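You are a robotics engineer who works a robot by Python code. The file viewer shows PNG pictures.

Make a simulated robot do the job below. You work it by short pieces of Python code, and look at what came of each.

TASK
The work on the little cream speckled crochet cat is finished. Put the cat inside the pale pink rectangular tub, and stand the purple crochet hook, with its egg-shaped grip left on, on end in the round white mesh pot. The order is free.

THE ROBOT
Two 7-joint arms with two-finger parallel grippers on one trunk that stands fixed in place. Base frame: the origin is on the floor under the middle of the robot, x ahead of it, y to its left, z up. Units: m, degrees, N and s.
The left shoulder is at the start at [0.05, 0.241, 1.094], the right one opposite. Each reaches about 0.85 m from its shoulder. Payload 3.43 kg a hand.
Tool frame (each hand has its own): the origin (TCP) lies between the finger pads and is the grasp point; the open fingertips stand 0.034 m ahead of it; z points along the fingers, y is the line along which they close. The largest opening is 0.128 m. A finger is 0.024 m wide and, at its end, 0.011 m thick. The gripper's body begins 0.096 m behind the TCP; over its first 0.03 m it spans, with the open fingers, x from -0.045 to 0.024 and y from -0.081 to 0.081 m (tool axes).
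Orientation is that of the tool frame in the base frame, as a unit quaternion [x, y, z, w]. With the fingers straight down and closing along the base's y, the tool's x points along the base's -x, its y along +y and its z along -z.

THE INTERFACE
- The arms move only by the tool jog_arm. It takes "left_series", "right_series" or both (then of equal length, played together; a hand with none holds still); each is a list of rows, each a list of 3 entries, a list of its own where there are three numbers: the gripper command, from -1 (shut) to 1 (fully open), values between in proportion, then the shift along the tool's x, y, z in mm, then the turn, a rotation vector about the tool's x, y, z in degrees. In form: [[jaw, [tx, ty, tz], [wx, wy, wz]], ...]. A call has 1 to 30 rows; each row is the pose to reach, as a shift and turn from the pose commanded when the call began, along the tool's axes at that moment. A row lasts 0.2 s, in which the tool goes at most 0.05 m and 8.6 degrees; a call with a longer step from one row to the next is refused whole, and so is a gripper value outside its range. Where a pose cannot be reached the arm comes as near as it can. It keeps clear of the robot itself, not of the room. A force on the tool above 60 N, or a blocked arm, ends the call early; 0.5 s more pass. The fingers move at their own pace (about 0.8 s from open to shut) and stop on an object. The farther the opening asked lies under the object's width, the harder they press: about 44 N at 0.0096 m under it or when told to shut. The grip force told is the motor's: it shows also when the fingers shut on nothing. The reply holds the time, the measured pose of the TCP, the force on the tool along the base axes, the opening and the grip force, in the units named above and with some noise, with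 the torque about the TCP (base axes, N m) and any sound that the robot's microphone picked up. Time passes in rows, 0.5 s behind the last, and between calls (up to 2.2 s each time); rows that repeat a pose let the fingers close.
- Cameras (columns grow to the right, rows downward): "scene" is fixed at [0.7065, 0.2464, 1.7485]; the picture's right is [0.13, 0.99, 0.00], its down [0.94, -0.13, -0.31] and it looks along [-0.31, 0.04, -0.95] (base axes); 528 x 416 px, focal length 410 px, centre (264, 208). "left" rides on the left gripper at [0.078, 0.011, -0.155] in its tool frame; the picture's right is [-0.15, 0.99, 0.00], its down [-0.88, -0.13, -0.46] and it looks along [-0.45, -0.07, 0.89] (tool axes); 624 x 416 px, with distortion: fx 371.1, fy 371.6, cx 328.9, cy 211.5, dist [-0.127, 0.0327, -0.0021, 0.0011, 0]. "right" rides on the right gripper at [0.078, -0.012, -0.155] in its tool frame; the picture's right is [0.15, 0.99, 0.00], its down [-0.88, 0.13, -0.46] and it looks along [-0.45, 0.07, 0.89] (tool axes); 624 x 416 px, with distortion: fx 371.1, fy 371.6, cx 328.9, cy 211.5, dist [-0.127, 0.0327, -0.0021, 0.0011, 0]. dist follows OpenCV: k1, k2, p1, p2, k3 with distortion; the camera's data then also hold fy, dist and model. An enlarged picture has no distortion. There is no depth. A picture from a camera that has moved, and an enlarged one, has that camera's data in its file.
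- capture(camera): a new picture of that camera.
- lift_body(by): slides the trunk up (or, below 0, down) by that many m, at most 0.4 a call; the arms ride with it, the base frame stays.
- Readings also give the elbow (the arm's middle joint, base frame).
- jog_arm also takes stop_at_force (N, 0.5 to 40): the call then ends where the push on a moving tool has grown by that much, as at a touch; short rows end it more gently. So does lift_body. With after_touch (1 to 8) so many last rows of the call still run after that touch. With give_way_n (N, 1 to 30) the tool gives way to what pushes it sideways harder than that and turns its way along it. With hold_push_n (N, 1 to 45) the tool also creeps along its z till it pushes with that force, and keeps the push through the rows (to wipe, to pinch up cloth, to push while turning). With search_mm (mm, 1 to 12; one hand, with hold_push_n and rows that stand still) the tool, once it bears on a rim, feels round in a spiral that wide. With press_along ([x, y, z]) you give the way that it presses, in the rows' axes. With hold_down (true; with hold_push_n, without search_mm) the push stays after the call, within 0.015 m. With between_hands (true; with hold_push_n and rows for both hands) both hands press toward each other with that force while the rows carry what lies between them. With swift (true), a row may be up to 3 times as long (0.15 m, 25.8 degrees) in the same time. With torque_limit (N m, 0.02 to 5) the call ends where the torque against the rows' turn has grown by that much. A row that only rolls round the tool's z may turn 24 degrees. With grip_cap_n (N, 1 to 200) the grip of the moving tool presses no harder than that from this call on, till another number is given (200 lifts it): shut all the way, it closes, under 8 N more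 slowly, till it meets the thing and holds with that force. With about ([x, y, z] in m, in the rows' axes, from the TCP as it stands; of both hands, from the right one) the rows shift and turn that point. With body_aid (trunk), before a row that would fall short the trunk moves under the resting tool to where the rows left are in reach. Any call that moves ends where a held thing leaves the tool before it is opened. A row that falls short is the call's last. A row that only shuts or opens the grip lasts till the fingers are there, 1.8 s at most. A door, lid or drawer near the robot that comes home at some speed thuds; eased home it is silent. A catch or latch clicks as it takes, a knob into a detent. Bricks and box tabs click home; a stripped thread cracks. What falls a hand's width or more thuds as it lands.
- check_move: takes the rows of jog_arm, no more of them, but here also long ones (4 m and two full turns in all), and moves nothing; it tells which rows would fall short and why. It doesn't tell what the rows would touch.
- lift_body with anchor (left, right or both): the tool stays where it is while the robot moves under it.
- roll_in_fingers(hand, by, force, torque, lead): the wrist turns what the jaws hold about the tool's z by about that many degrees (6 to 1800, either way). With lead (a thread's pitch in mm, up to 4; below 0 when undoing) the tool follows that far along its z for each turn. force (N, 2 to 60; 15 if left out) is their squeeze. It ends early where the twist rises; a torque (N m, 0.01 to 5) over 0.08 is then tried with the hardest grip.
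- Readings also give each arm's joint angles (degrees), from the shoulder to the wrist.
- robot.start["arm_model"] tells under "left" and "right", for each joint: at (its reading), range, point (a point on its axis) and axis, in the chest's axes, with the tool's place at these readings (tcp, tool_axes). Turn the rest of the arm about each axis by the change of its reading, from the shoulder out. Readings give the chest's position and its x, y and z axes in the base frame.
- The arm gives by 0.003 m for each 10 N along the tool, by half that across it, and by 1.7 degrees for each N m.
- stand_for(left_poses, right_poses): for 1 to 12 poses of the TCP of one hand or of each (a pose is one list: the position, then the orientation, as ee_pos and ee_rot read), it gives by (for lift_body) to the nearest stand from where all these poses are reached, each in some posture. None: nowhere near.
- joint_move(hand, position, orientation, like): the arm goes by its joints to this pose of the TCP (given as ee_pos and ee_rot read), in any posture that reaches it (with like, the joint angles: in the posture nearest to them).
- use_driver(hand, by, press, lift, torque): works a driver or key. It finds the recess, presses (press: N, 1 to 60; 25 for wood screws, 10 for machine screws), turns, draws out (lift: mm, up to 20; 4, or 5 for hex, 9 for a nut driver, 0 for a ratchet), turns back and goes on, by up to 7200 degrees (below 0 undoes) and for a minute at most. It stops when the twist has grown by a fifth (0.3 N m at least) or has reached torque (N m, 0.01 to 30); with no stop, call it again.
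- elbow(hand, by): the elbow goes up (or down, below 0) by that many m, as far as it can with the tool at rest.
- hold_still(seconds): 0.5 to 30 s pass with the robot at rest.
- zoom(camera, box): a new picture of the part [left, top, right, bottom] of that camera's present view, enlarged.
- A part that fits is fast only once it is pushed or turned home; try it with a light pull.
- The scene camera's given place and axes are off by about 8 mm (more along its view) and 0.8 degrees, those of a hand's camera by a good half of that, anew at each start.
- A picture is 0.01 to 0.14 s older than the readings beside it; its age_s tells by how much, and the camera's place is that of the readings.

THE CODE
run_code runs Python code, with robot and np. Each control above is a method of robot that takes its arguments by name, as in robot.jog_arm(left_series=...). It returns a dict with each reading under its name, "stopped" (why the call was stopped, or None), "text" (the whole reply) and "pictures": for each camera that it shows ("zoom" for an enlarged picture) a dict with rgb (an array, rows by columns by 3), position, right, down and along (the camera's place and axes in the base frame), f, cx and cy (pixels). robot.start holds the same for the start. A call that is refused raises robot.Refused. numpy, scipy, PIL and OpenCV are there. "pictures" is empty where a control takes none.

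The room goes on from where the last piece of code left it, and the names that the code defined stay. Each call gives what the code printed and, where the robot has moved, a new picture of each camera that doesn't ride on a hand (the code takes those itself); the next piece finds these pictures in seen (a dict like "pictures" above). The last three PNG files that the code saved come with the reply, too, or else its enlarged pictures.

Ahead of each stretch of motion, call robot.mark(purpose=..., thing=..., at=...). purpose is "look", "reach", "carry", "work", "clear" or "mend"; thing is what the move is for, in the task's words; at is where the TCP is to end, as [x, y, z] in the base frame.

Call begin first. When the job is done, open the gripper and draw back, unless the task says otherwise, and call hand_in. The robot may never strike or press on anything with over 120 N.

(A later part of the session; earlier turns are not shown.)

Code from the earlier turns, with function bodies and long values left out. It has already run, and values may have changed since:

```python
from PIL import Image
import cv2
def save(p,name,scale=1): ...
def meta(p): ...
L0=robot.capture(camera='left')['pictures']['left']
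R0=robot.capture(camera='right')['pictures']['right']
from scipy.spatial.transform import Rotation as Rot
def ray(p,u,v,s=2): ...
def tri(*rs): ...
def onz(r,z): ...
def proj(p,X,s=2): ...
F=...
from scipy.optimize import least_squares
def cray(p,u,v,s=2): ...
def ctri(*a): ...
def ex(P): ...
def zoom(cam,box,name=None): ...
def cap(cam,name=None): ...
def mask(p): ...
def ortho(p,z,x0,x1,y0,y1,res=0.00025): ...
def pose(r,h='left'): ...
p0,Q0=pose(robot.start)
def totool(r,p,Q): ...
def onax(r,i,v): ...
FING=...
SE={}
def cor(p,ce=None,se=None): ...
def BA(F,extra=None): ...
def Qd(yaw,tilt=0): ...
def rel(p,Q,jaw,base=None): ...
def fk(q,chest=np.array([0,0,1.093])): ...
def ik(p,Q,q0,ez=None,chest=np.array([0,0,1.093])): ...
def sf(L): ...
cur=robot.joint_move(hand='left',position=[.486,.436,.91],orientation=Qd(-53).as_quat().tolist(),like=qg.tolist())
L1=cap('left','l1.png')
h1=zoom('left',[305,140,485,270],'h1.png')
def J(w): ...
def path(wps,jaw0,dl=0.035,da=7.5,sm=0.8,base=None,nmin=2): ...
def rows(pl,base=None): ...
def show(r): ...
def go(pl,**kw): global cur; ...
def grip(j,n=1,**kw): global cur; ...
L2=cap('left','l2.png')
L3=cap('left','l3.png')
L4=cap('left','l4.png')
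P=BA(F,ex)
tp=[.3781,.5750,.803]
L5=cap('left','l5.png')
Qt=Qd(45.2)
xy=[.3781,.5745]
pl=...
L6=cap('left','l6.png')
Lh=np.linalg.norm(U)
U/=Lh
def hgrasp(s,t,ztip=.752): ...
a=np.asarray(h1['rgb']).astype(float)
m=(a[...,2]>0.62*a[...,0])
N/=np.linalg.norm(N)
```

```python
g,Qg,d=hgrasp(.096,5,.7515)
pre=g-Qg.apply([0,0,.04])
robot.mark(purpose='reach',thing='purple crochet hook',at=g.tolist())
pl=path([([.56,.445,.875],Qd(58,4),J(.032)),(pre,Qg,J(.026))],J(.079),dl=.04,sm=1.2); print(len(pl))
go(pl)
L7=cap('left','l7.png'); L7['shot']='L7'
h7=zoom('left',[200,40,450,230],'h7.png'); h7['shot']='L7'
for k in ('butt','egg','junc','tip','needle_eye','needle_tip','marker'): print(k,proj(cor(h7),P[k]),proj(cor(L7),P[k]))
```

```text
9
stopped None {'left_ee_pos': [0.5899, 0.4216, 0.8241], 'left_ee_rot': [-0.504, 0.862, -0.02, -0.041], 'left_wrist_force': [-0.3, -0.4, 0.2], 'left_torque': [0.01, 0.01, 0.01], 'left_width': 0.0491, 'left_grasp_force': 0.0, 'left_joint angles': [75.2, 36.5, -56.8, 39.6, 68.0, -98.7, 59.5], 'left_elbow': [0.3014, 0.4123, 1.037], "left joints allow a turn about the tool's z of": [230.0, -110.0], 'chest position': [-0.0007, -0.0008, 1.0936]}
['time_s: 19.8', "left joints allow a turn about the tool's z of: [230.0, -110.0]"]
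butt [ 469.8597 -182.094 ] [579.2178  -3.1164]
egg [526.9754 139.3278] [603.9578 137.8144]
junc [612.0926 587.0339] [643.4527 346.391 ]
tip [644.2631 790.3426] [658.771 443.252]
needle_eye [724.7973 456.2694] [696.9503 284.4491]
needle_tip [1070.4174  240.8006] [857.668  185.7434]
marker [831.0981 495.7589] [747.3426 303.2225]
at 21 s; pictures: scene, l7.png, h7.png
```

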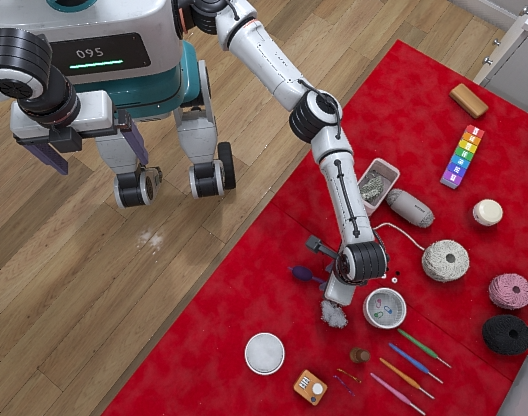

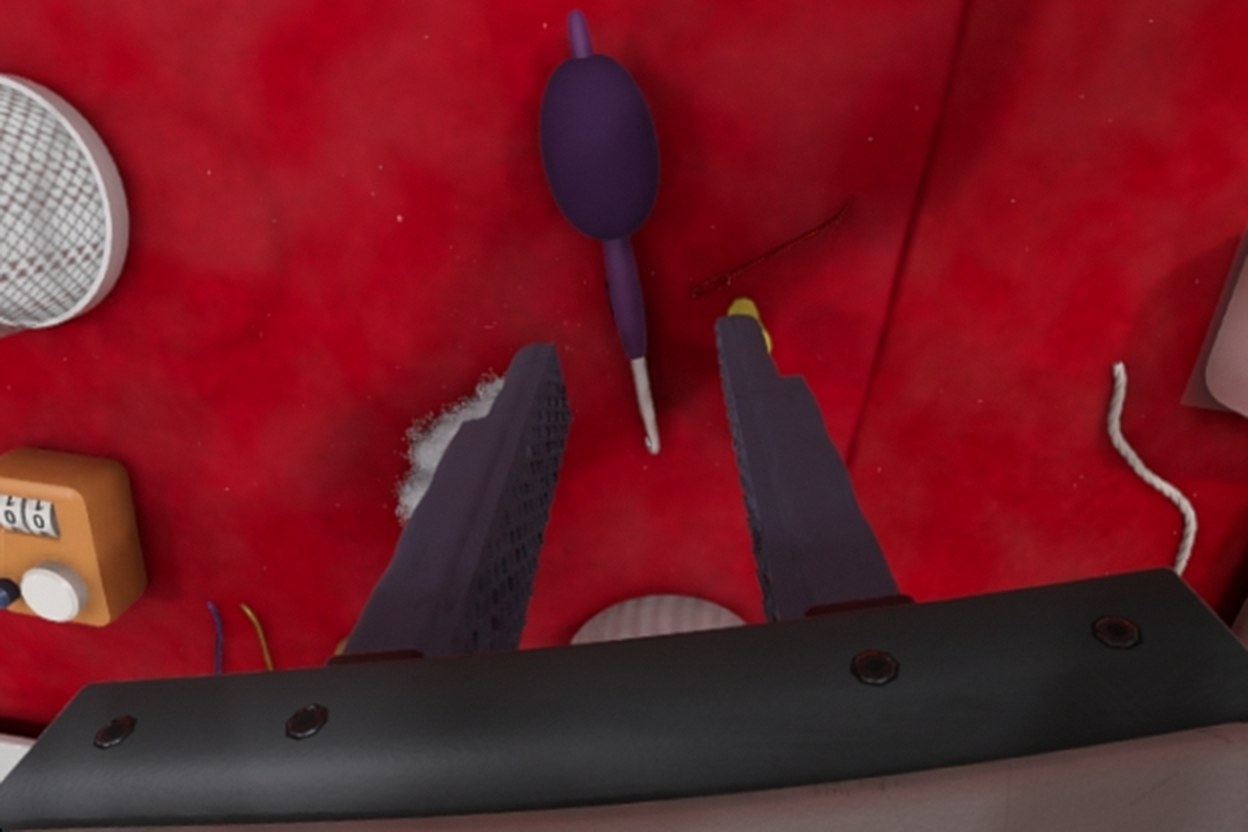

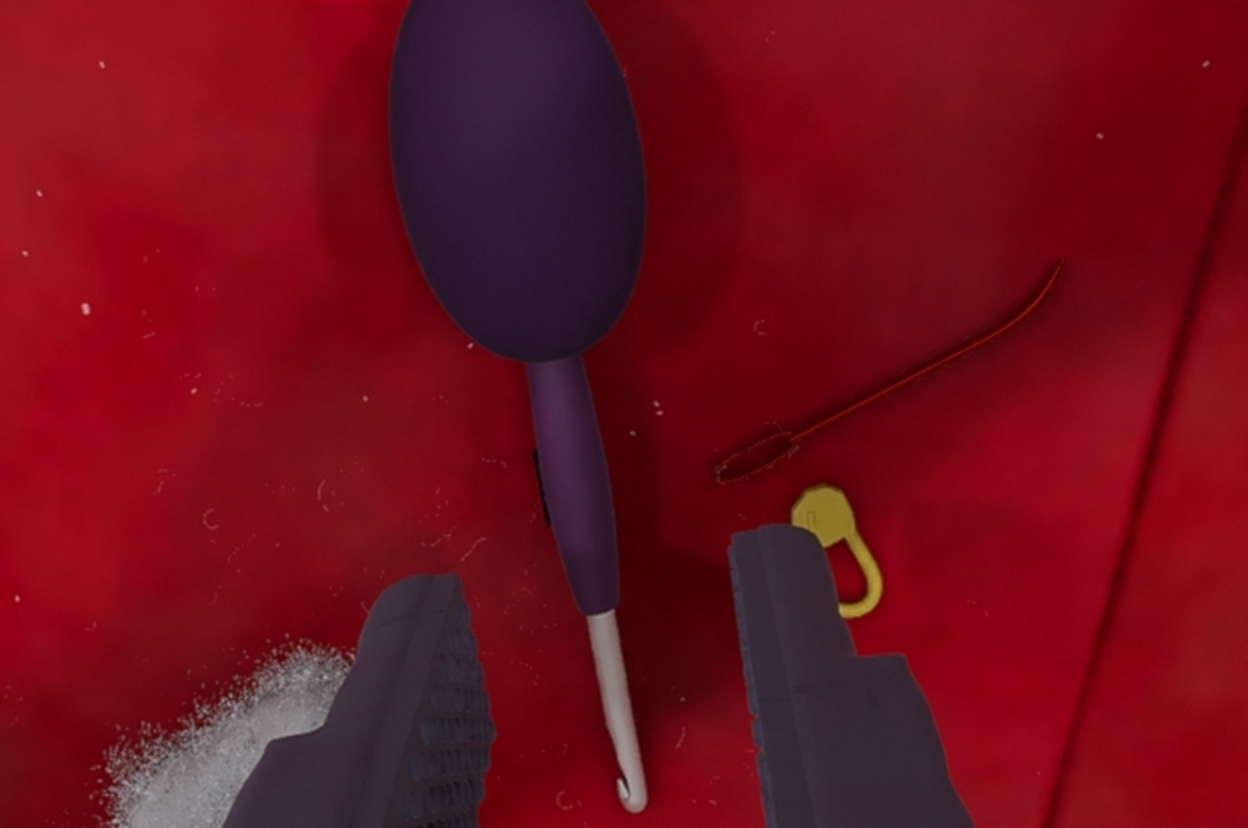

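```python
L8=cap('left','l8.png'); L8['shot']='L8'
h8=zoom('left',[200,40,450,230],'h8.png'); h8['shot']='L8'
def camM(p): return np.array([p['right'],p['down'],p['along']]).T
RC=Q0.inv().as_matrix()@camM(L0); TC=Q0.inv().apply(L0['position']-p0)
def toolfrom(p):
    Q=Rot.from_matrix(camM(p)@RC.T); return p['position']-Q.apply(TC),Q
print(pre,Qg.as_quat())
for q in (L7,h7,L8,h8): print(q['position'],q['along'],q['age_s'],toolfrom(q)[0],toolfrom(q)[1].as_quat())
a,R,_=fk(np.array(cur['left_joint angles']),np.array(cur['chest position'])); print(a,Rot.from_matrix(R).as_quat())
for k in ('butt','egg','junc','tip','needle_eye','needle_tip','marker','yarn','sq1','bneedle','butn'): print(k,proj(cor(h8),P[k]),proj(cor(L8),P[k]))
```

```text
[0.593  0.4206 0.8263] [-0.5063  0.8613 -0.0221 -0.0376]
[0.5498 0.3717 0.9862] [ 0.2346  0.2913 -0.9274] 0.021 [0.5928 0.4223 0.8235] [-0.5055  0.8616 -0.0199 -0.0414]
[0.5498 0.3717 0.9862] [ 0.2346  0.2915 -0.9273] 0.022 [0.5928 0.4224 0.8236] [-0.5057  0.8615 -0.0199 -0.0413]
[0.5498 0.3717 0.9862] [ 0.2346  0.2915 -0.9273] 0.022 [0.5928 0.4224 0.8236] [-0.5057  0.8615 -0.0199 -0.0413]
[0.5498 0.3717 0.9862] [ 0.2346  0.2915 -0.9273] 0.022 [0.5928 0.4224 0.8236] [-0.5057  0.8615 -0.0199 -0.0413]
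[0.5893 0.4204 0.8237] [-0.5045  0.8622 -0.0196 -0.0413]
butt [ 469.8597 -182.094 ] [579.2416  -3.337 ]
egg [526.9754 139.3278] [603.9484 137.618 ]
junc [612.0926 587.0339] [643.3932 346.22  ]
tip [644.2631 790.3426] [658.6875 443.0874]
needle_eye [724.7973 456.2694] [696.9118 284.2923]
needle_tip [1070.4174  240.8006] [857.6696 185.6353]
marker [831.0981 495.7589] [747.3027 303.0825]
yarn [1669.1354  600.121 ] [1123.5696  355.0958]
sq1 [2038.9269  200.8916] [1266.2336  183.081 ]
bneedle [-355.5277 1128.5495] [209.0916 593.6645]
butn [-756.3508 1113.6977] [ 51.1189 580.5824]
at 21 s; pictures: l8.png, h8.png
```

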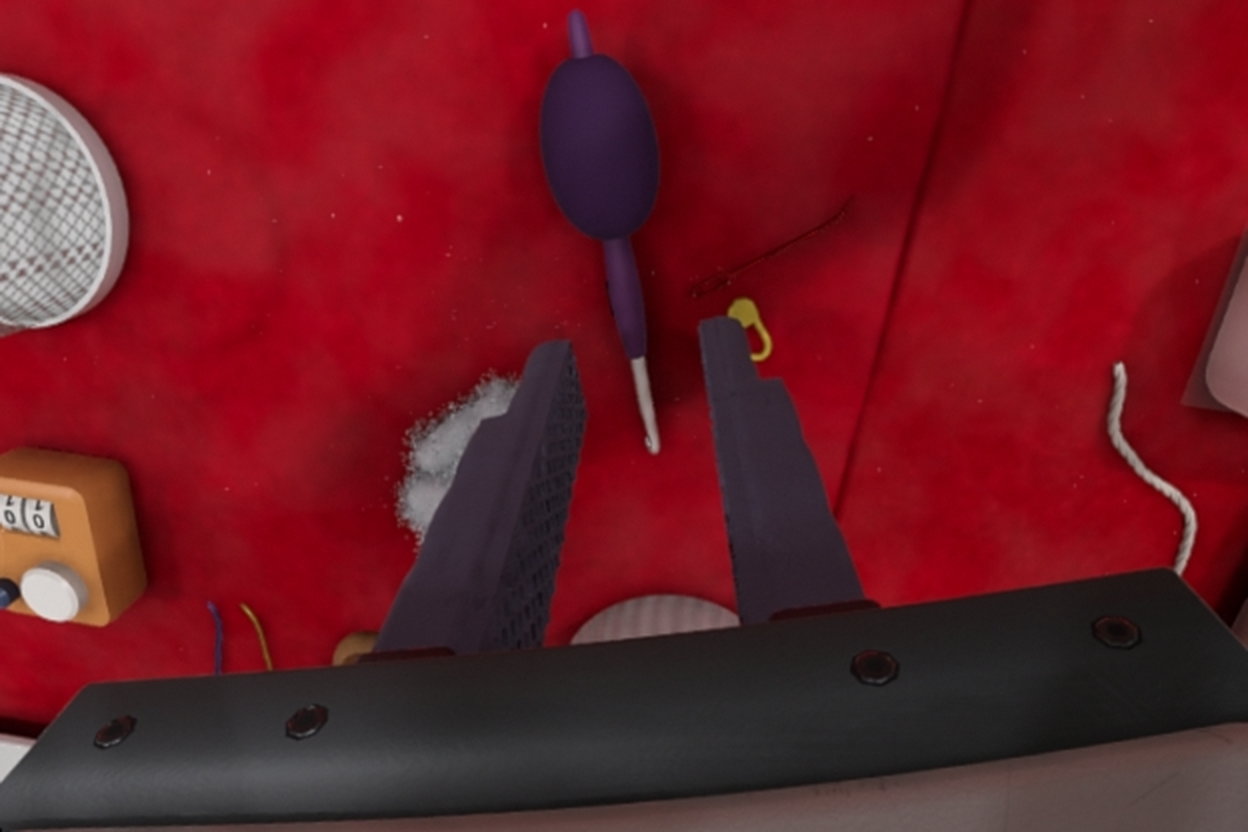

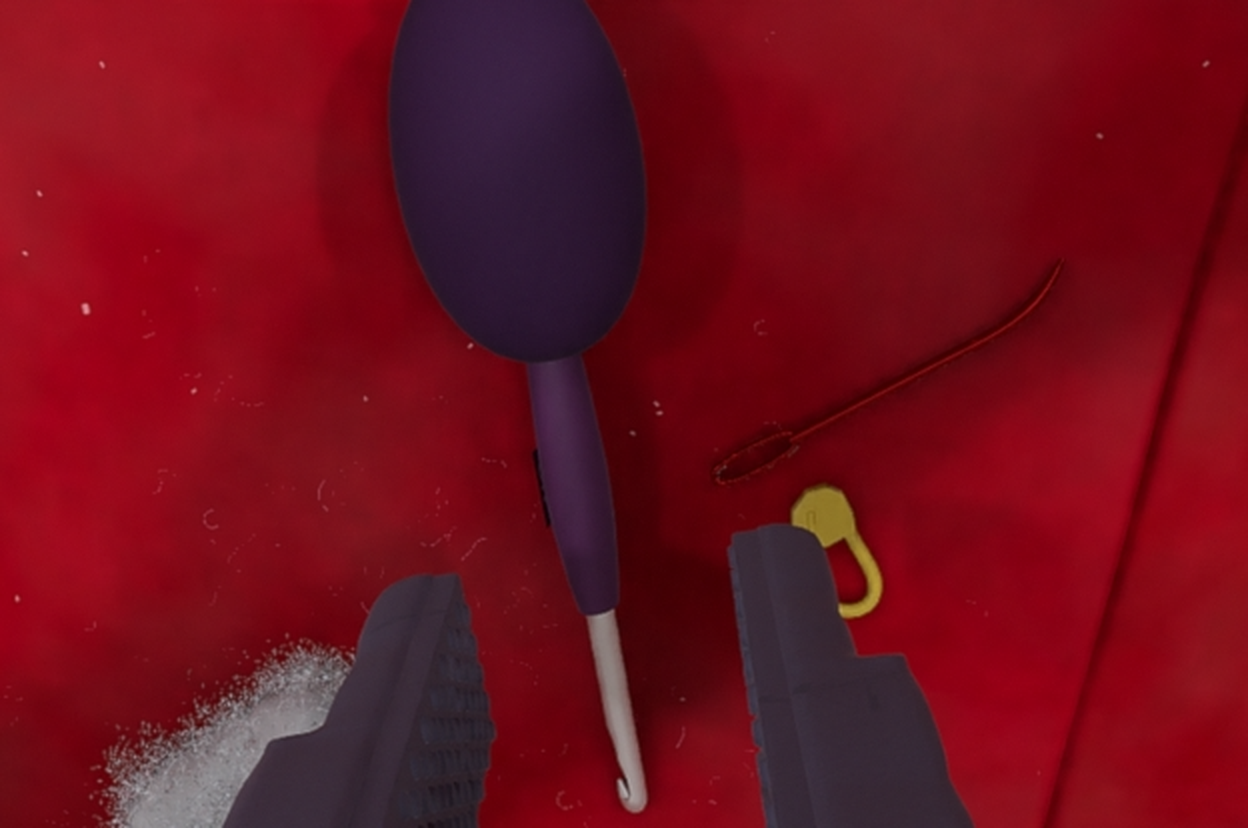

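```python
print(TC)
for q,pp,qq in [(L1,[0.486, 0.4366, 0.9098],[0.446, 0.895, 0.0, -0.001]),(L2,[0.4791, 0.4356, 0.7963],[0.476, 0.879, 0.001, -0.002]),(L3,[0.479, 0.4346, 0.7962],[0.476, 0.879, 0.003, 0.0]),(L4,[0.3787, 0.5759, 0.9112],[-0.384, 0.923, -0.003, -0.001]),(L5,[0.3784, 0.5738, 0.8013],[-0.383, 0.924, 0.002, -0.001]),(L6,[0.3798, 0.573, 0.8917],[-0.386, 0.922, -0.001, 0.002]),(L8,cur['left_ee_pos'],cur['left_ee_rot'])]:
    print(Rot.from_quat(qq).inv().apply(q['position']-pp))
obs8={'butt':(L8,576,10),'junc':(h8,600,611),'tip':(h8,636,812),'needle_eye':(h8,714,476),'needle_tip':(h8,1061,260),'marker':(h8,822,515),'yarn':(L8,1119,364),'bneedle':(L8,210,602),'butn':(L8,47,594)}
def pnp(obs,ref):
    def r(e):
        return np.concatenate([(proj(cor(q,None,{q['shot']:e}),P[k])-[u,v])/(q['f']/371) for k,(q,u,v) in obs.items()]+[e[3:]/np.radians(.2)])
    s=least_squares(r,np.zeros(6),x_scale=.003); print('shot err',s.x[:3]*1000,np.degrees(s.x[3:]),'res',np.round(s.fun,1))
    M=camM(ref); q=dict(ref); q['position']=ref['position']+M@s.x[:3]; q['right'],q['down'],q['along']=(M@Rot.from_rotvec(s.x[3:]).as_matrix()).T
    return toolfrom(q)
pt,Qt=pnp(obs8,L8); print(pt,Qt.as_quat())
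for k in ('butt','egg','junc','tip','needle_eye'): print(k,Qt.inv().apply(P[k]-pt))
```

```text
[ 0.0798  0.0141 -0.1559]
[ 0.078   0.0105 -0.1543]
[ 0.0787  0.011  -0.1556]
[ 0.08    0.0115 -0.1554]
[ 0.0776  0.0127 -0.1545]
[ 0.0787  0.013  -0.1552]
[ 0.0782  0.0144 -0.1553]
[ 0.0776  0.0116 -0.1556]
shot err [ 0.4692 -3.5207 -0.3391] [-0.0437  0.1621  0.2172] res [-2.2 -0.7  2.  -0.8  0.6 -0.7  1.1  1.1 -0.4  1.6  0.2  1.1  0.1 -0.8
 -3.   1.4  1.8 -2.1 -0.2  0.8  1.1]
[0.5901 0.4204 0.8226] [-0.5047  0.8621 -0.0178 -0.0417]
butt [ 0.0944 -0.0034  0.0589]
egg [ 0.0573 -0.0035  0.0618]
junc [-0.0077 -0.0025  0.0638]
tip [-0.0447 -0.0031  0.0665]
needle_eye [0.0074 0.0171 0.0727]
at 21 s; pictures: none, as the robot has not moved
```

```python
def orth(M): return Rot.from_matrix(M).as_matrix()
MOUNT={'left':(np.array([.078,.0114,-.155]),orth(np.array([[-.146,.9893,0],[-.8803,-.1299,-.4563],[-.4514,-.0666,.8898]]).T)),
'right':(np.array([.078,-.0116,-.155]),orth(np.array([[.146,.9893,0],[-.8803,.1299,-.4563],[-.4514,.0666,.8898]]).T))}
def toolfrom(p):
    TC,RC=MOUNT[p['cam']]; Q=Rot.from_matrix(camM(p)@RC.T); return p['position']-Q.apply(TC),Q
FING=[(f[0],toolfrom(L0 if i in (0,3) else R0),f[2],f[3]*(1 if i<2 else 2)) for i,f in enumerate(FING)]
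for k,o in obs8.items(): F[k].append(o)
for k,uv in {'sq1':(475,203),'tip':(182,501),'junc':(128,447),'marker':(176,401),'needle_tip':(196,307),'yarn':(441,362)}.items(): F[k].append((L6,*uv))
P=BA(F,ex)
for k in P: print(k,P[k],np.array(ctri(*F[k])[1]))
def truetool(p):
    e=SE.get(p['shot'],np.zeros(6)); M=camM(p); q=dict(p); q['position']=p['position']+M@e[:3]; q['right'],q['down'],q['along']=(M@Rot.from_rotvec(e[3:]).as_matrix()).T
    return toolfrom(q)
pt,Qt=truetool(L8); print(pt,Qt.as_quat())
for k in ('butt','egg','junc','tip','needle_eye'): print(k,Qt.inv().apply(P[k]-pt))
```

```text
cost 37.026239340205564 gap 0.0010768982613244898 {'scene': (array([ 2.4,  5.1, -4.9]), array([0.58, 0.38, 0.46])), 'left': (array([ 4.8, -0.4, -3. ]), array([ 0.21, -0.06,  0.09])), 'right': (array([ 2.9, -4.3,  1.8]), array([-0.05, -0.1 ,  0.2 ])), 'L0': (array([-0.1, -0. ,  0.1]), array([ 0.  ,  0.03, -0.03])), 'R0': (array([-0.2, -0. , -0. ]), array([-0.01, -0.04, -0.01])), 'L1': (array([ 0.1, -0.3, -0.9]), array([ 0.09,  0.06, -0.  ])), 'L2': (array([-0.2, -0.4,  0.2]), array([ 0.03, -0.06, -0.01])), 'L3': (array([0.3, 0.7, 0.2]), array([-0.1 ,  0.04,  0.02])), 'L4': (array([-0.2, -0. , -0.1]), array([ 0.01, -0.06, -0.01])), 'L6': (array([-0.1,  0.1, -0.2]), array([-0.01, -0.06, -0.03])), 'L8': (array([ 0.1, -0.1,  0.4]), array([0.01, 0.02, 0.06]))}
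needle_eye [0.5684 0.4187 0.751 ] [0.2 0.2 0.1 0.2 0.3]
needle_tip [0.5095 0.4242 0.7508] [0.1 0.4 0.4 0.2 0.5]
marker [0.5589 0.4335 0.7518] [0.1 0.3 0.2 0.5 0.2 0.2 0.1]
tip [0.6119 0.455  0.7525] [0.4 0.3 0.4 0.4 0.3 0.2 0.3]
junc [0.5938 0.4231 0.7581] [0.6 0.2 1.2 0.9 0.6 0.2 0.4 0.2]
butt [0.5445 0.3344 0.7727] [0.5 0.3 0.6 0.4]
egg [0.5627 0.3662 0.7663] [0.1 0.4 0.5]
yarn [0.4646 0.5272 0.7518] [0.1 0.3 0.6 0.  0.1 0.3 0.3 0.2 0.4]
s1 [0.4596 0.4812 0.7517] [0.4 0.4 0.2 0.2 0.4]
s2 [0.4742 0.5006 0.7516] [0.5 0.  0.4 0.5 0. ]
s3 [0.4914 0.5044 0.7523] [0.4 0.1 0.7 0.3 0.3]
washer [0.5939 0.5635 0.7509] [0.3 0.1 0.6 0.2 0.5 0.2]
washer2 [0.6079 0.5877 0.7505] [0.1 0.2 0.3 0.2]
sq1 [0.3975 0.5043 0.7507] [0.3 0.3 0.3 0.2]
bneedle [0.7993 0.3979 0.7504] [0.7 0.6 0.4]
bneedle2 [0.8444 0.4353 0.7508] [0.1 0.1]
butn [0.8161 0.3537 0.7824] [0.1 0.6 0.6]
tub0 [0.3158 0.5921 0.8191] [0.4 0.4]
tub1 [0.3612 0.6374 0.8194] [0.4 0.4]
tub2 [0.4392 0.5609 0.8205] [0.8 0.8]
tub3 [0.3937 0.5153 0.8199] [0.2 0.2]
pot_top [0.7284 0.2512 0.8434] [0.3 0.3]
pot_bot [0.7282 0.251  0.758 ] [0. 0.]
eye [0.4835 0.462  0.7713] [0. 0.]
[0.5901 0.4222 0.8243] [-0.5045  0.8622 -0.0204 -0.0406]
butt [ 0.0938 -0.0036  0.0603]
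egg [ 0.0568 -0.0039  0.0634]
junc [-0.0086 -0.0031  0.0657]
tip [-0.0457 -0.0033  0.068 ]
needle_eye [0.007  0.0168 0.0744]
at 21 s; pictures: none, as the robot has not moved
```

```python
U=P['tip']-P['butt']; Lh=np.linalg.norm(U); U/=Lh
g,Qg,d=hgrasp(.096,5,.7515); print(g,d)
robot.mark(purpose='reach',thing='purple crochet hook',at=g.tolist())
base=(pt,Qt)
pl=path([(g-Qg.apply([0,0,.014]),Qg,J(.021)),(g,Qg,J(.021))],J(.021),dl=.012,base=base); print(len(pl))
cur=robot.jog_arm(left_series=rows(pl,base),stop_at_force=5,grip_cap_n=35); show(cur)
L9=cap('left','l9.png'); L9['shot']='L9'
h9=zoom('left',[230,90,410,240],'h9.png'); h9['shot']='L9'
pt,Qt=toolfrom(L9); print(pt,Qt.as_quat())
for k in ('butt','egg','junc','tip','needle_eye'): print(k,Qt.inv().apply(P[k]-pt),proj(cor(h9),P[k]))
```

```text
[0.592  0.4194 0.7864] 0.006274595192039991
5
stopped None {'left_ee_pos': [0.5949, 0.4187, 0.787], 'left_ee_rot': [-0.508, 0.86, -0.024, -0.037], 'left_wrist_force': [-0.6, 0.4, -0.1], 'left_torque': [0.05, 0.02, 0.0], 'left_width': 0.02, 'left_grasp_force': 0.1, 'left_joint angles': [72.1, 34.8, -56.3, 36.7, 67.2, -94.1, 58.6], 'left_elbow': [0.3055, 0.4063, 1.0262], "left joints allow a turn about the tool's z of": [230.0, -110.0], 'chest position': [-0.0007, -0.0008, 1.0936]}
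['time_s: 22.9', "left joints allow a turn about the tool's z of: [230.0, -110.0]"]
[0.5939 0.42   0.7866] [-0.5089  0.8597 -0.0228 -0.0376]
butt [0.0973 0.0022 0.0224] [ 454.598  -586.5498]
egg [0.0603 0.0015 0.0257] [535.92   -80.3087]
junc [-0.0051  0.0017  0.0281] [653.8888 593.1473]
tip [-0.0422  0.0011  0.0305] [700.2943 885.2912]
needle_eye [0.0103 0.0218 0.0366] [828.2569 393.8092]
at 23 s; pictures: scene, l9.png, h9.png
```

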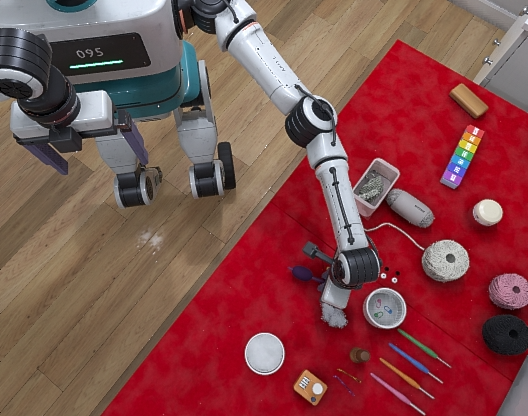

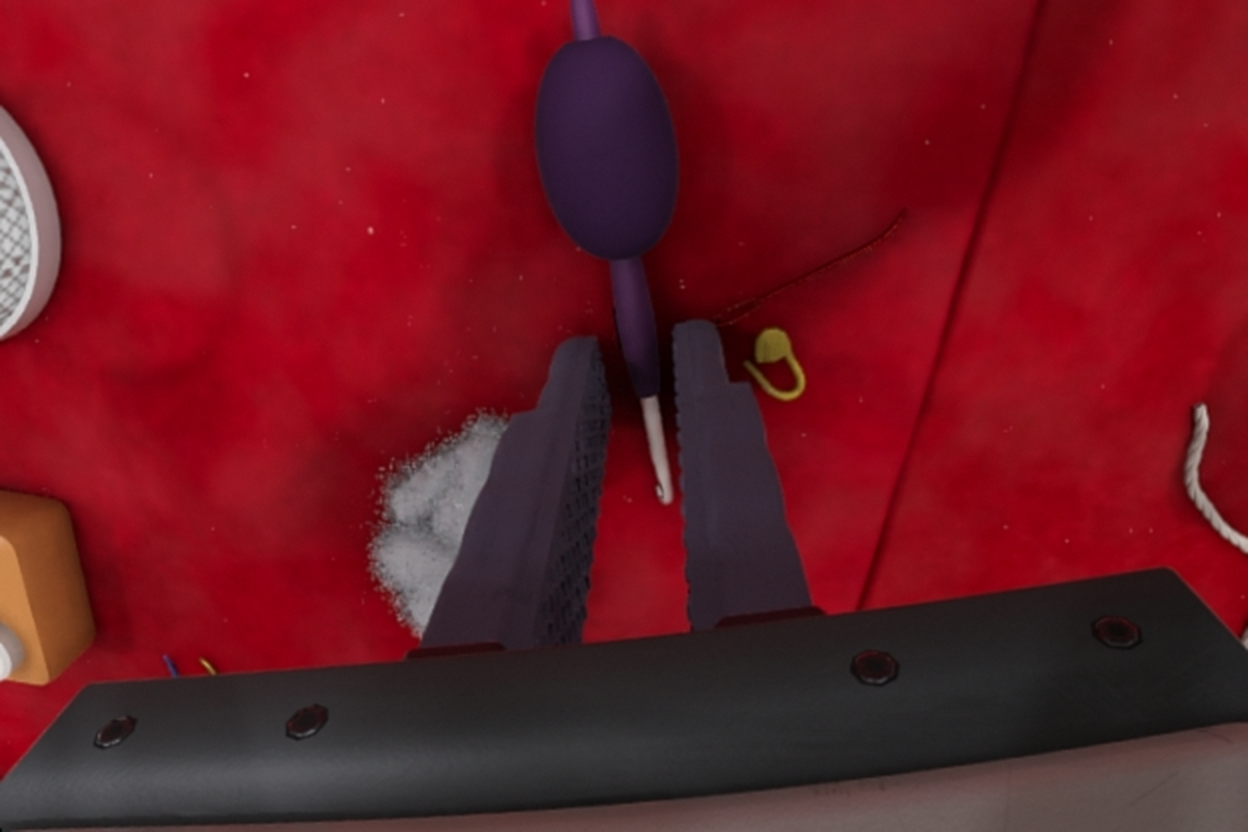

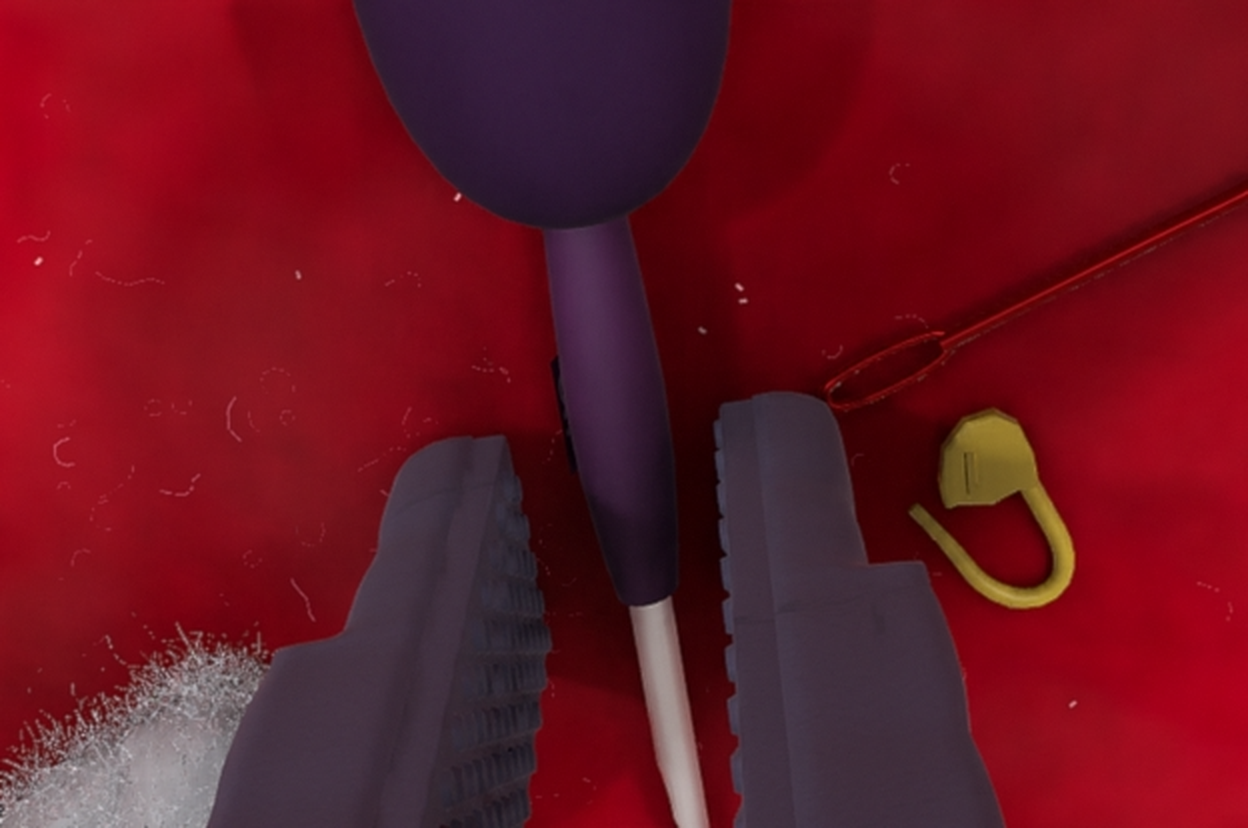

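```python
cur=robot.jog_arm(left_series=[[-1,[1.0,1.2,0.7],[0,0,0]]]*2,grip_cap_n=30); show(cur)
h10=zoom('left',[170,0,470,270],'h10.png'); h10['shot']='L10'
pt,Qt=toolfrom(h10); print(pt,Qt.as_quat())
for k in ('butt','egg','junc','tip','needle_eye'): print(k,Qt.inv().apply(P[k]-pt),proj(cor(h10),P[k]))
```

```text
stopped None {'left_ee_pos': [0.5917, 0.4178, 0.7866], 'left_ee_rot': [-0.508, 0.861, -0.022, -0.037], 'left_wrist_force': [-0.4, 0.5, 0.3], 'left_torque': [-0.03, 0.04, -0.04], 'left_width': 0.0084, 'left_grasp_force': 27.5, 'left_joint angles': [71.8, 35.5, -57.0, 38.1, 68.0, -94.0, 59.2], 'left_elbow': [0.3019, 0.4073, 1.0232], "left joints allow a turn about the tool's z of": [230.0, -110.0], 'chest position': [-0.0007, -0.0008, 1.0936]}
['time_s: 23.9', "left joints allow a turn about the tool's z of: [230.0, -110.0]"]
[0.5904 0.4199 0.7876] [-0.5066  0.861  -0.023  -0.038 ]
butt [ 0.0953 -0.0014  0.0234] [514.5312  -1.602 ]
egg [ 0.0583 -0.0018  0.0266] [561.1936 264.3961]
junc [-0.0071 -0.0014  0.029 ] [628.4148 619.7376]
tip [-0.0441 -0.0017  0.0314] [655.2121 774.3075]
needle_eye [0.0084 0.0187 0.0375] [720.5313 513.3683]
at 24 s; pictures: scene, h10.png
```

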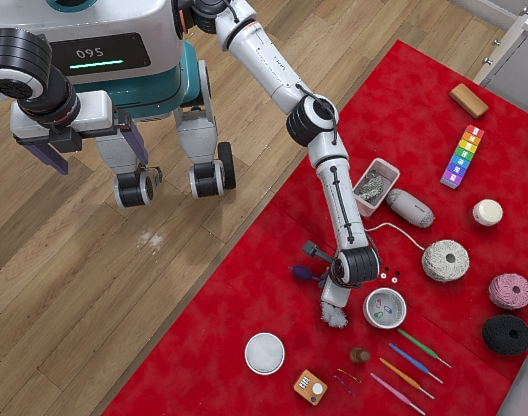

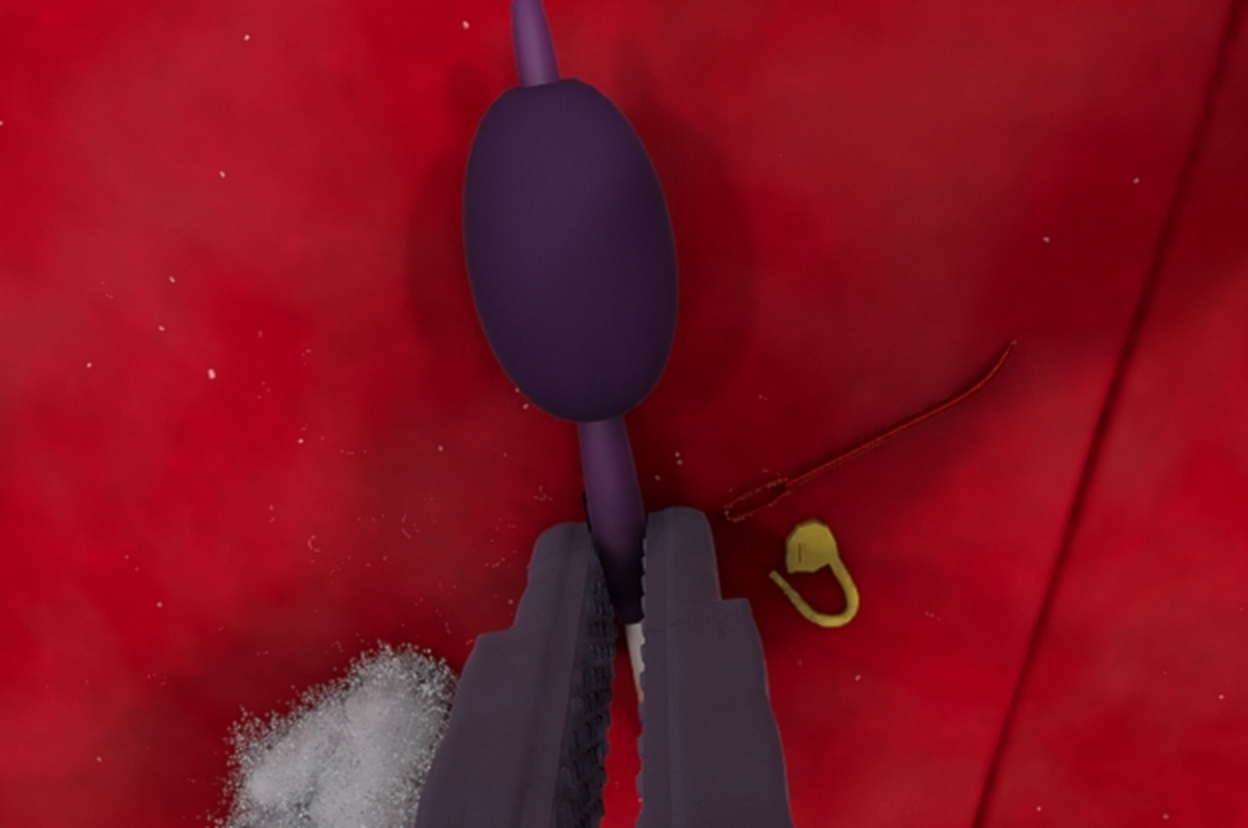

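```python
Qp=Qd(0,-79); PC=np.array([.7283,.2511,.845])
corner=np.array([.012,0,.034])
fin=PC+[.029,0,-.007]-Qp.apply(corner); over=fin+[-.003,0,.105]; print(fin,over)
robot.mark(purpose='carry',thing='purple crochet hook',at=fin.tolist())
p,Q=pose(cur)
go(path([(p+[0,0,.035],Qd(60.9,3),-1)],-1,dl=.02))
h11=zoom('left',[170,0,470,270],'h11.png'); h11['shot']='L11'
pl=path([([.605,.385,.90],Qd(45,-22),-1),([.66,.305,.965],Qd(17,-58),-1),(over,Qp,-1)],-1,da=8,sm=2); print(len(pl))
print(robot.check_move(left_series=rows(pl+[(fin,Qp,-1)]))['text'])
q=np.array(cur['left_joint angles'])
for p,Q,j in pl+[(fin,Qp,-1)]:
    b=p+Q.apply([.0955,0,.023]); q,e,el=ik(p,Q,q); print(p,'butt',b,round(np.linalg.norm((b-PC)[:2]),3),'cam',p+Q.apply([.095,.011,-.155]),q,el)
```

```text
[0.7262 0.2511 0.8563] [0.7232 0.2511 0.9613]
stopped None {'left_ee_pos': [0.5915, 0.4202, 0.8221], 'left_ee_rot': [-0.508, 0.861, -0.015, -0.021], 'left_wrist_force': [0.2, 1.0, 0.1], 'left_torque': [0.0, 0.0, 0.02], 'left_width': 0.0084, 'left_grasp_force': 27.9, 'left_joint angles': [74.5, 38.7, -59.5, 44.9, 69.5, -96.6, 63.2], 'left_elbow': [0.2967, 0.4217, 1.0317], "left joints allow a turn about the tool's z of": [230.0, -110.0], 'chest position': [-0.0007, -0.0007, 1.0935]}
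['time_s: 25.2', "left joints allow a turn about the tool's z of: [230.0, -110.0]"]
15
every row is in reach
[0.5931 0.4161 0.8312] butt [0.5444 0.3339 0.8083] 0.202 cam [0.5337 0.341  0.9862] [ 74.  40. -59.  50.  68. -97.  65.] [0.2922 0.4271 1.0358]
[0.5963 0.4078 0.8494] butt [0.5442 0.3311 0.8168] 0.201 cam [0.5227 0.3247 0.9938] [ 74.  42. -59.  59.  64. -97.  67.] [0.286  0.4351 1.0361]
[0.6001 0.3985 0.8689] butt [0.5454 0.3289 0.8262] 0.199 cam [0.5109 0.3089 1.    ] [ 74.  43. -59.  68.  60. -98.  68.] [0.2818 0.4405 1.0376]
[0.6049 0.3884 0.887 ] butt [0.5489 0.3269 0.8348] 0.195 cam [0.5    0.2956 1.0035] [ 74.  44. -60.  75.  56. -98.  69.] [0.279  0.444  1.0387]
[0.6112 0.3772 0.9025] butt [0.5555 0.3239 0.8417] 0.188 cam [0.4908 0.2847 1.0032] [ 74.  45. -60.  81.  52. -97.  69.] [0.2766 0.4466 1.0386]
[0.6191 0.3647 0.9155] butt [0.5653 0.3197 0.8468] 0.177 cam [0.4839 0.2762 0.9994] [ 74.  45. -61.  86.  48. -95.  69.] [0.2742 0.449  1.0378]
[0.628  0.3515 0.927 ] butt [0.5775 0.3148 0.8512] 0.164 cam [0.4793 0.2699 0.9932] [ 73.  46. -62.  91.  44. -92.  69.] [0.2717 0.4514 1.0365]
[0.6373 0.3381 0.9379] butt [0.5914 0.3095 0.8559] 0.149 cam [0.4772 0.2656 0.9857] [ 73.  46. -63.  94.  39. -88.  68.] [0.2692 0.4533 1.0343]
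[0.6471 0.3246 0.9481] butt [0.6071 0.3038 0.8608] 0.132 cam [0.4782 0.2631 0.9771] [ 72.  47. -64.  98.  34. -84.  68.] [0.2668 0.4551 1.0319]
[0.6583 0.3107 0.9563] butt [0.6254 0.297  0.8647] 0.113 cam [0.4831 0.262  0.9664] [ 71.  47. -65. 100.  29. -79.  67.] [0.2644 0.4565 1.0283]
[0.672  0.2963 0.9611] butt [0.6474 0.2882 0.8663] 0.089 cam [0.4934 0.2618 0.9524] [ 70.  47. -66. 100.  23. -72.  68.] [0.2623 0.4571 1.0234]
[0.6881 0.2815 0.9626] butt [0.6726 0.2773 0.8656] 0.062 cam [0.5091 0.2619 0.9351] [ 68.  47. -68.  99.  17. -64.  69.] [0.261  0.4563 1.0177]
[0.7054 0.2663 0.9622] butt [0.6998 0.2647 0.8641] 0.032 cam [0.5292 0.2621 0.9163] [ 67.  47. -70.  97.   9. -55.  72.] [0.2614 0.4533 1.0104]
[0.7173 0.2562 0.9616] butt [0.7183 0.2557 0.8634] 0.011 cam [0.5447 0.2621 0.9037] [ 67.  46. -72.  94.   4. -49.  76.] [0.2633 0.4504 1.0077]
[0.7232 0.2511 0.9613] butt [0.7276 0.2511 0.8631] 0.001 cam [0.5529 0.2621 0.8976] [ 67.  45. -73.  93.   0. -46.  78.] [0.2648 0.4485 1.0071]
[0.7262 0.2511 0.8563] butt [0.7306 0.2511 0.7581] 0.002 cam [0.5559 0.2621 0.7926] [ 55.  40. -73.  83. -19. -40.  91.] [0.2579 0.4279 0.9572]
at 25 s; pictures: scene, h11.png
```

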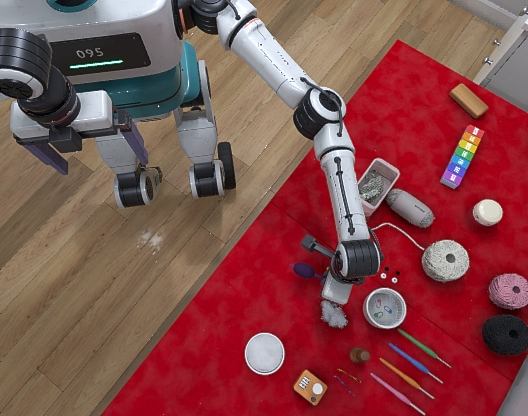

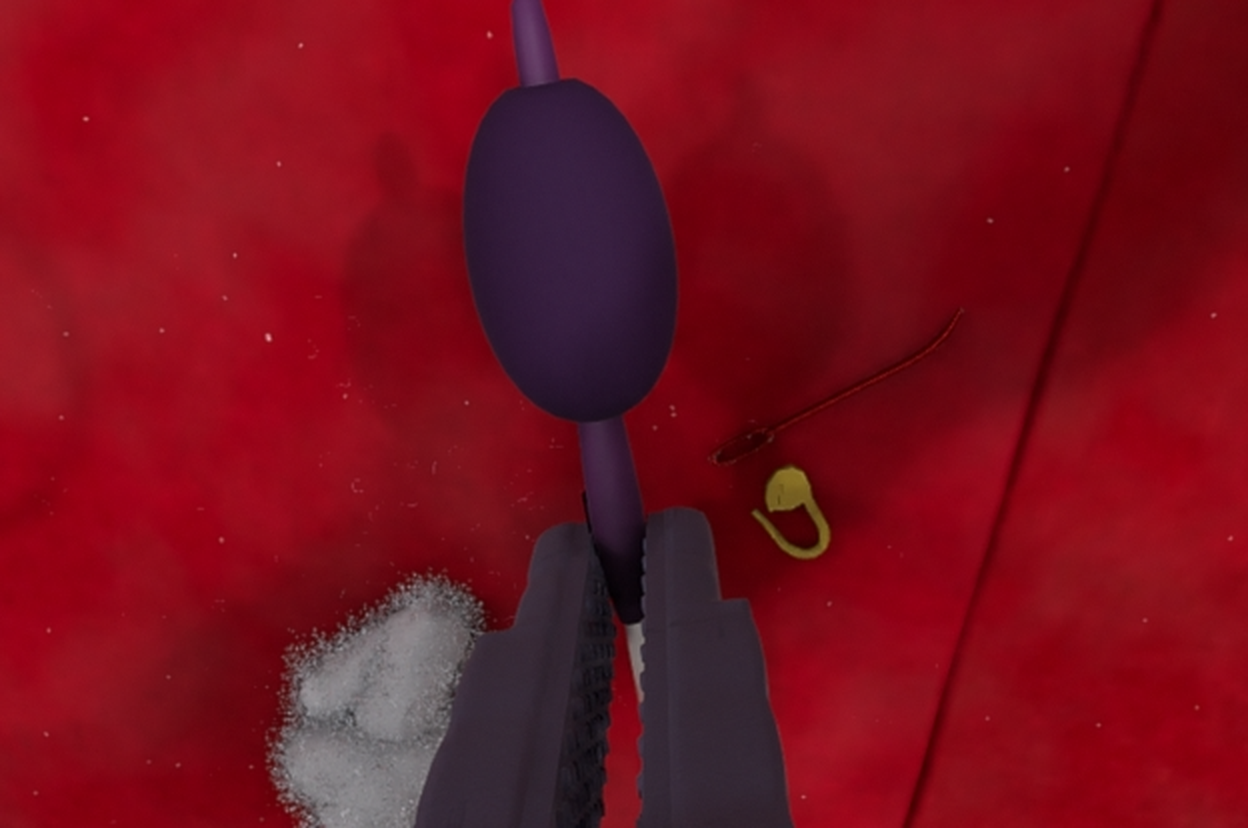

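```python
go(pl)
L12=cap('left','l12.png'); L12['shot']='L12'
s12=zoom('scene',[220,315,310,390],'s12.png')
pt,Qt=toolfrom(L12); print(pt,Qt.as_quat(),Qp.as_quat())
def overlay(p,name,items):
    im=np.asarray(Image.fromarray(np.asarray(p['rgb']).astype(np.uint8)).resize((p['rgb'].shape[1]*2,p['rgb'].shape[0]*2),Image.LANCZOS)).copy()
    for X,c in items:
        for uv in np.atleast_2d(proj(cor(p),np.array(X))): 
            if np.all(np.abs(uv)<5000): cv2.circle(im,(int(uv[0]),int(uv[1])),2,c,-1)
    Image.fromarray(im).save(name)
th=np.linspace(0,2*np.pi,37); ring=lambda r,z: np.stack([PC[0]+r*np.cos(th),PC[1]+r*np.sin(th),z+0*th],1)
HK=np.array([[.0955,0,.0228],[.0585,0,.026],[-.007,0,.0285],[-.044,0,.031]]); FT=np.array([[x,y,.034] for x in (-.012,.012) for y in (-.005,.005)])
for p,n in ((L12,'l12.png'),(s12,'s12.png')): overlay(p,n,[(ring(.0412,.844),(0,255,0)),(pt+Qt.apply(HK),(255,255,0)),(pt+Qt.apply(FT),(0,255,255))])
```

```text
stopped None {'left_ee_pos': [0.7225, 0.2476, 0.9604], 'left_ee_rot': [0.0, 0.772, -0.001, 0.636], 'left_wrist_force': [-0.3, -0.1, -0.5], 'left_torque': [0.01, -0.03, 0.01], 'left_width': 0.0084, 'left_grasp_force': 27.8, 'left_joint angles': [66.4, 45.3, -72.7, 92.8, 0.1, -45.9, 77.9], 'left_elbow': [0.2654, 0.4481, 1.0079], "left joints allow a turn about the tool's z of": [310.0, -200.0], 'chest position': [-0.0007, -0.0008, 1.0935]}
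['time_s: 28.7', "left joints allow a turn about the tool's z of: [310.0, -200.0]"]
[0.7216 0.2497 0.9603] [ 0.0013  0.7724 -0.0021  0.6351] [0.     0.7716 0.     0.6361]
at 29 s; pictures: scene, l12.png, s12.png
```

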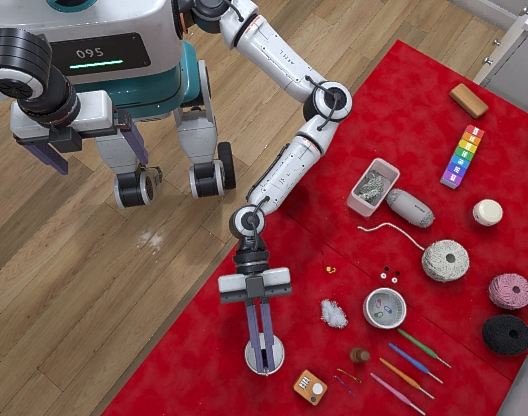

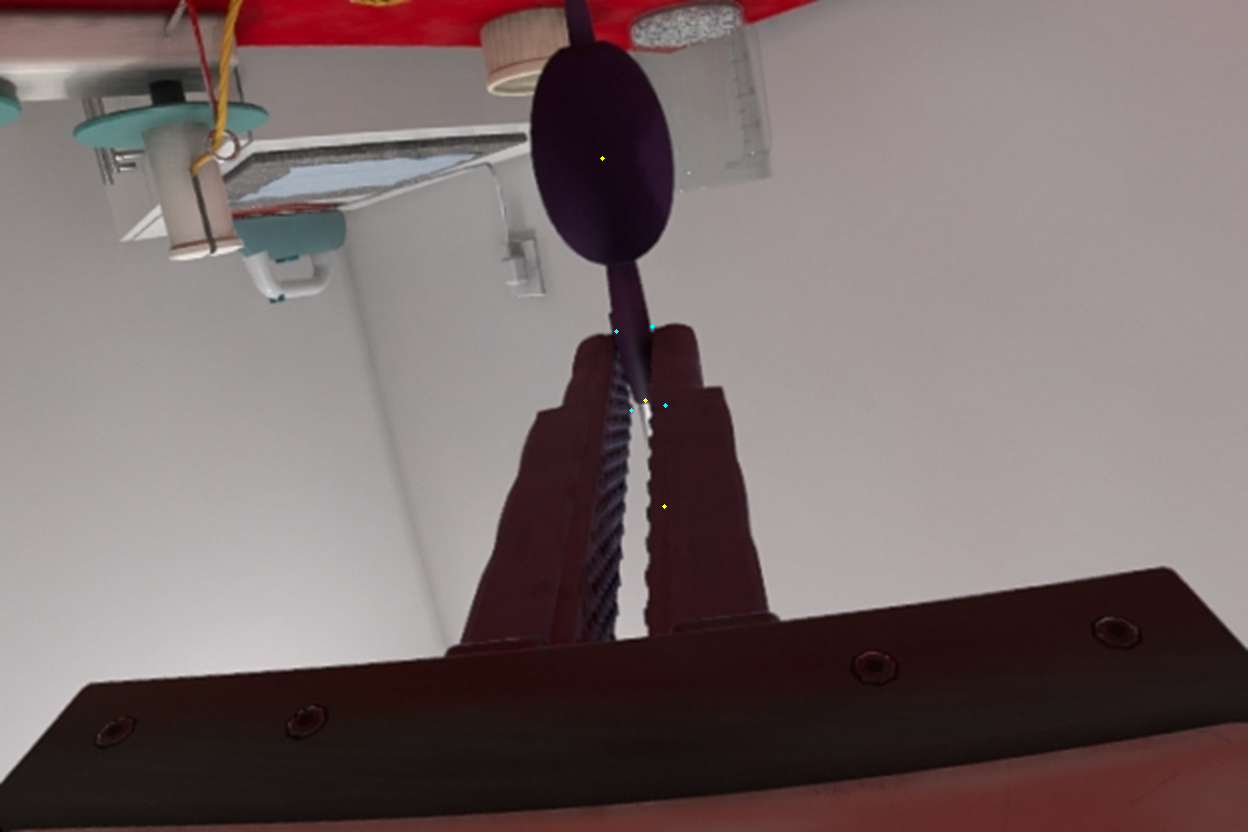

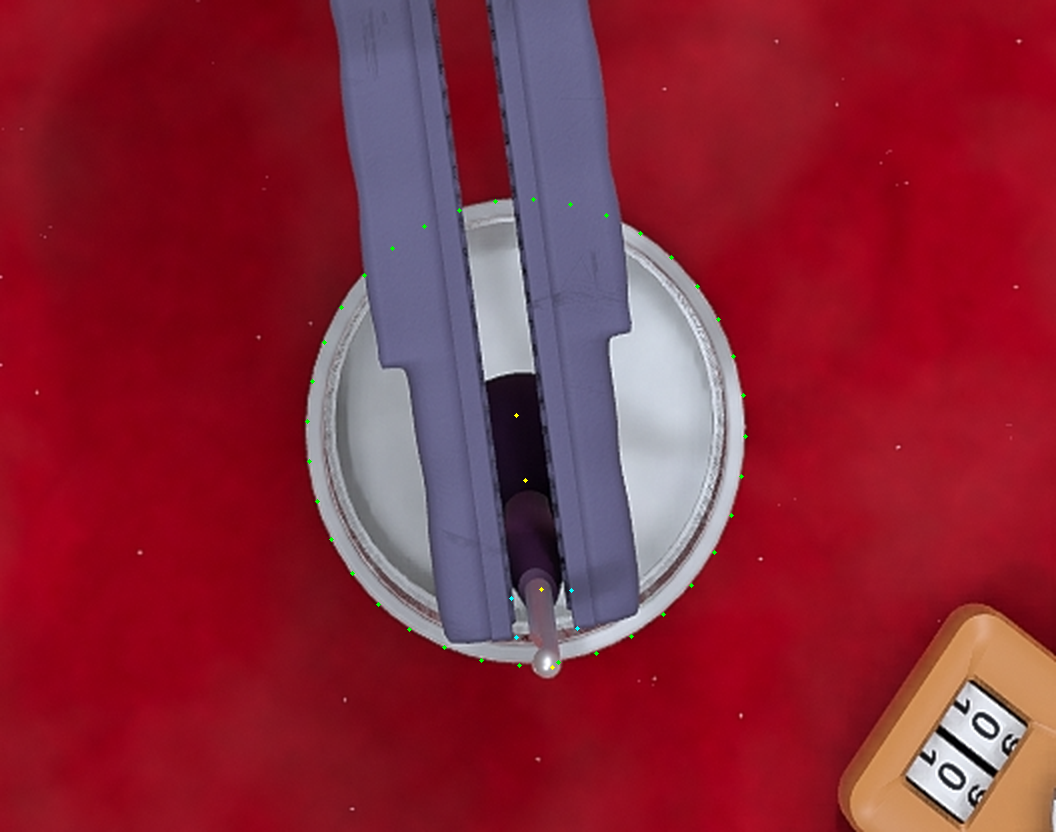

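```python
tg=np.array([.7250,.2512,.8590])
base=((pt+pose(cur)[0])/2+[.0003,.0005,.0003],Qt)
pl=path([(tg+[-.001,0,.03],Qp,-1),(tg,Qp,-1)],-1,dl=.02,base=base); print(len(pl))
cur=robot.jog_arm(left_series=rows(pl,base)); show(cur)
L13=cap('left'); L13['shot']='L13'
h13=zoom('left',[160,0,470,260]); h13['shot']='L13'
s13=zoom('scene',[220,315,310,390])
r13=zoom('right',[385,275,495,365])
pt,Qt=toolfrom(L13); print(pt,Qt.as_quat(),pt+Qt.apply(HK))
for p,n in ((h13,'l13.png'),(s13,'s13.png'),(r13,'r13.png')): overlay(p,n,[(ring(.0412,.844),(0,255,0)),(ring(.04,.75),(0,255,0)),(pt+Qt.apply(HK),(255,255,0)),(pt+Qt.apply(FT),(0,255,255))])
```

```text
7
stopped None {'left_ee_pos': [0.7254, 0.2505, 0.8591], 'left_ee_rot': [0.0, 0.772, -0.001, 0.636], 'left_wrist_force': [0.0, 0.0, -1.2], 'left_torque': [0.0, 0.0, 0.01], 'left_width': 0.0084, 'left_grasp_force': 28.1, 'left_joint angles': [54.6, 40.4, -70.9, 83.0, -18.0, -39.2, 89.4], 'left_elbow': [0.2559, 0.428, 0.9548], "left joints allow a turn about the tool's z of": [310.0, -210.0], 'chest position': [-0.0007, -0.0008, 1.0934]}
['time_s: 30.4', "left joints allow a turn about the tool's z of: [310.0, -210.0]"]
[0.7262 0.2517 0.8599] [ 0.0016  0.7721 -0.0009  0.6355] [[0.7302 0.2517 0.7618]
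 [0.7404 0.2517 0.7975]
 [0.7555 0.2516 0.8613]
 [0.7651 0.2515 0.8971]]
at 30 s; pictures: scene, l13.png, s13.png, r13.png
```

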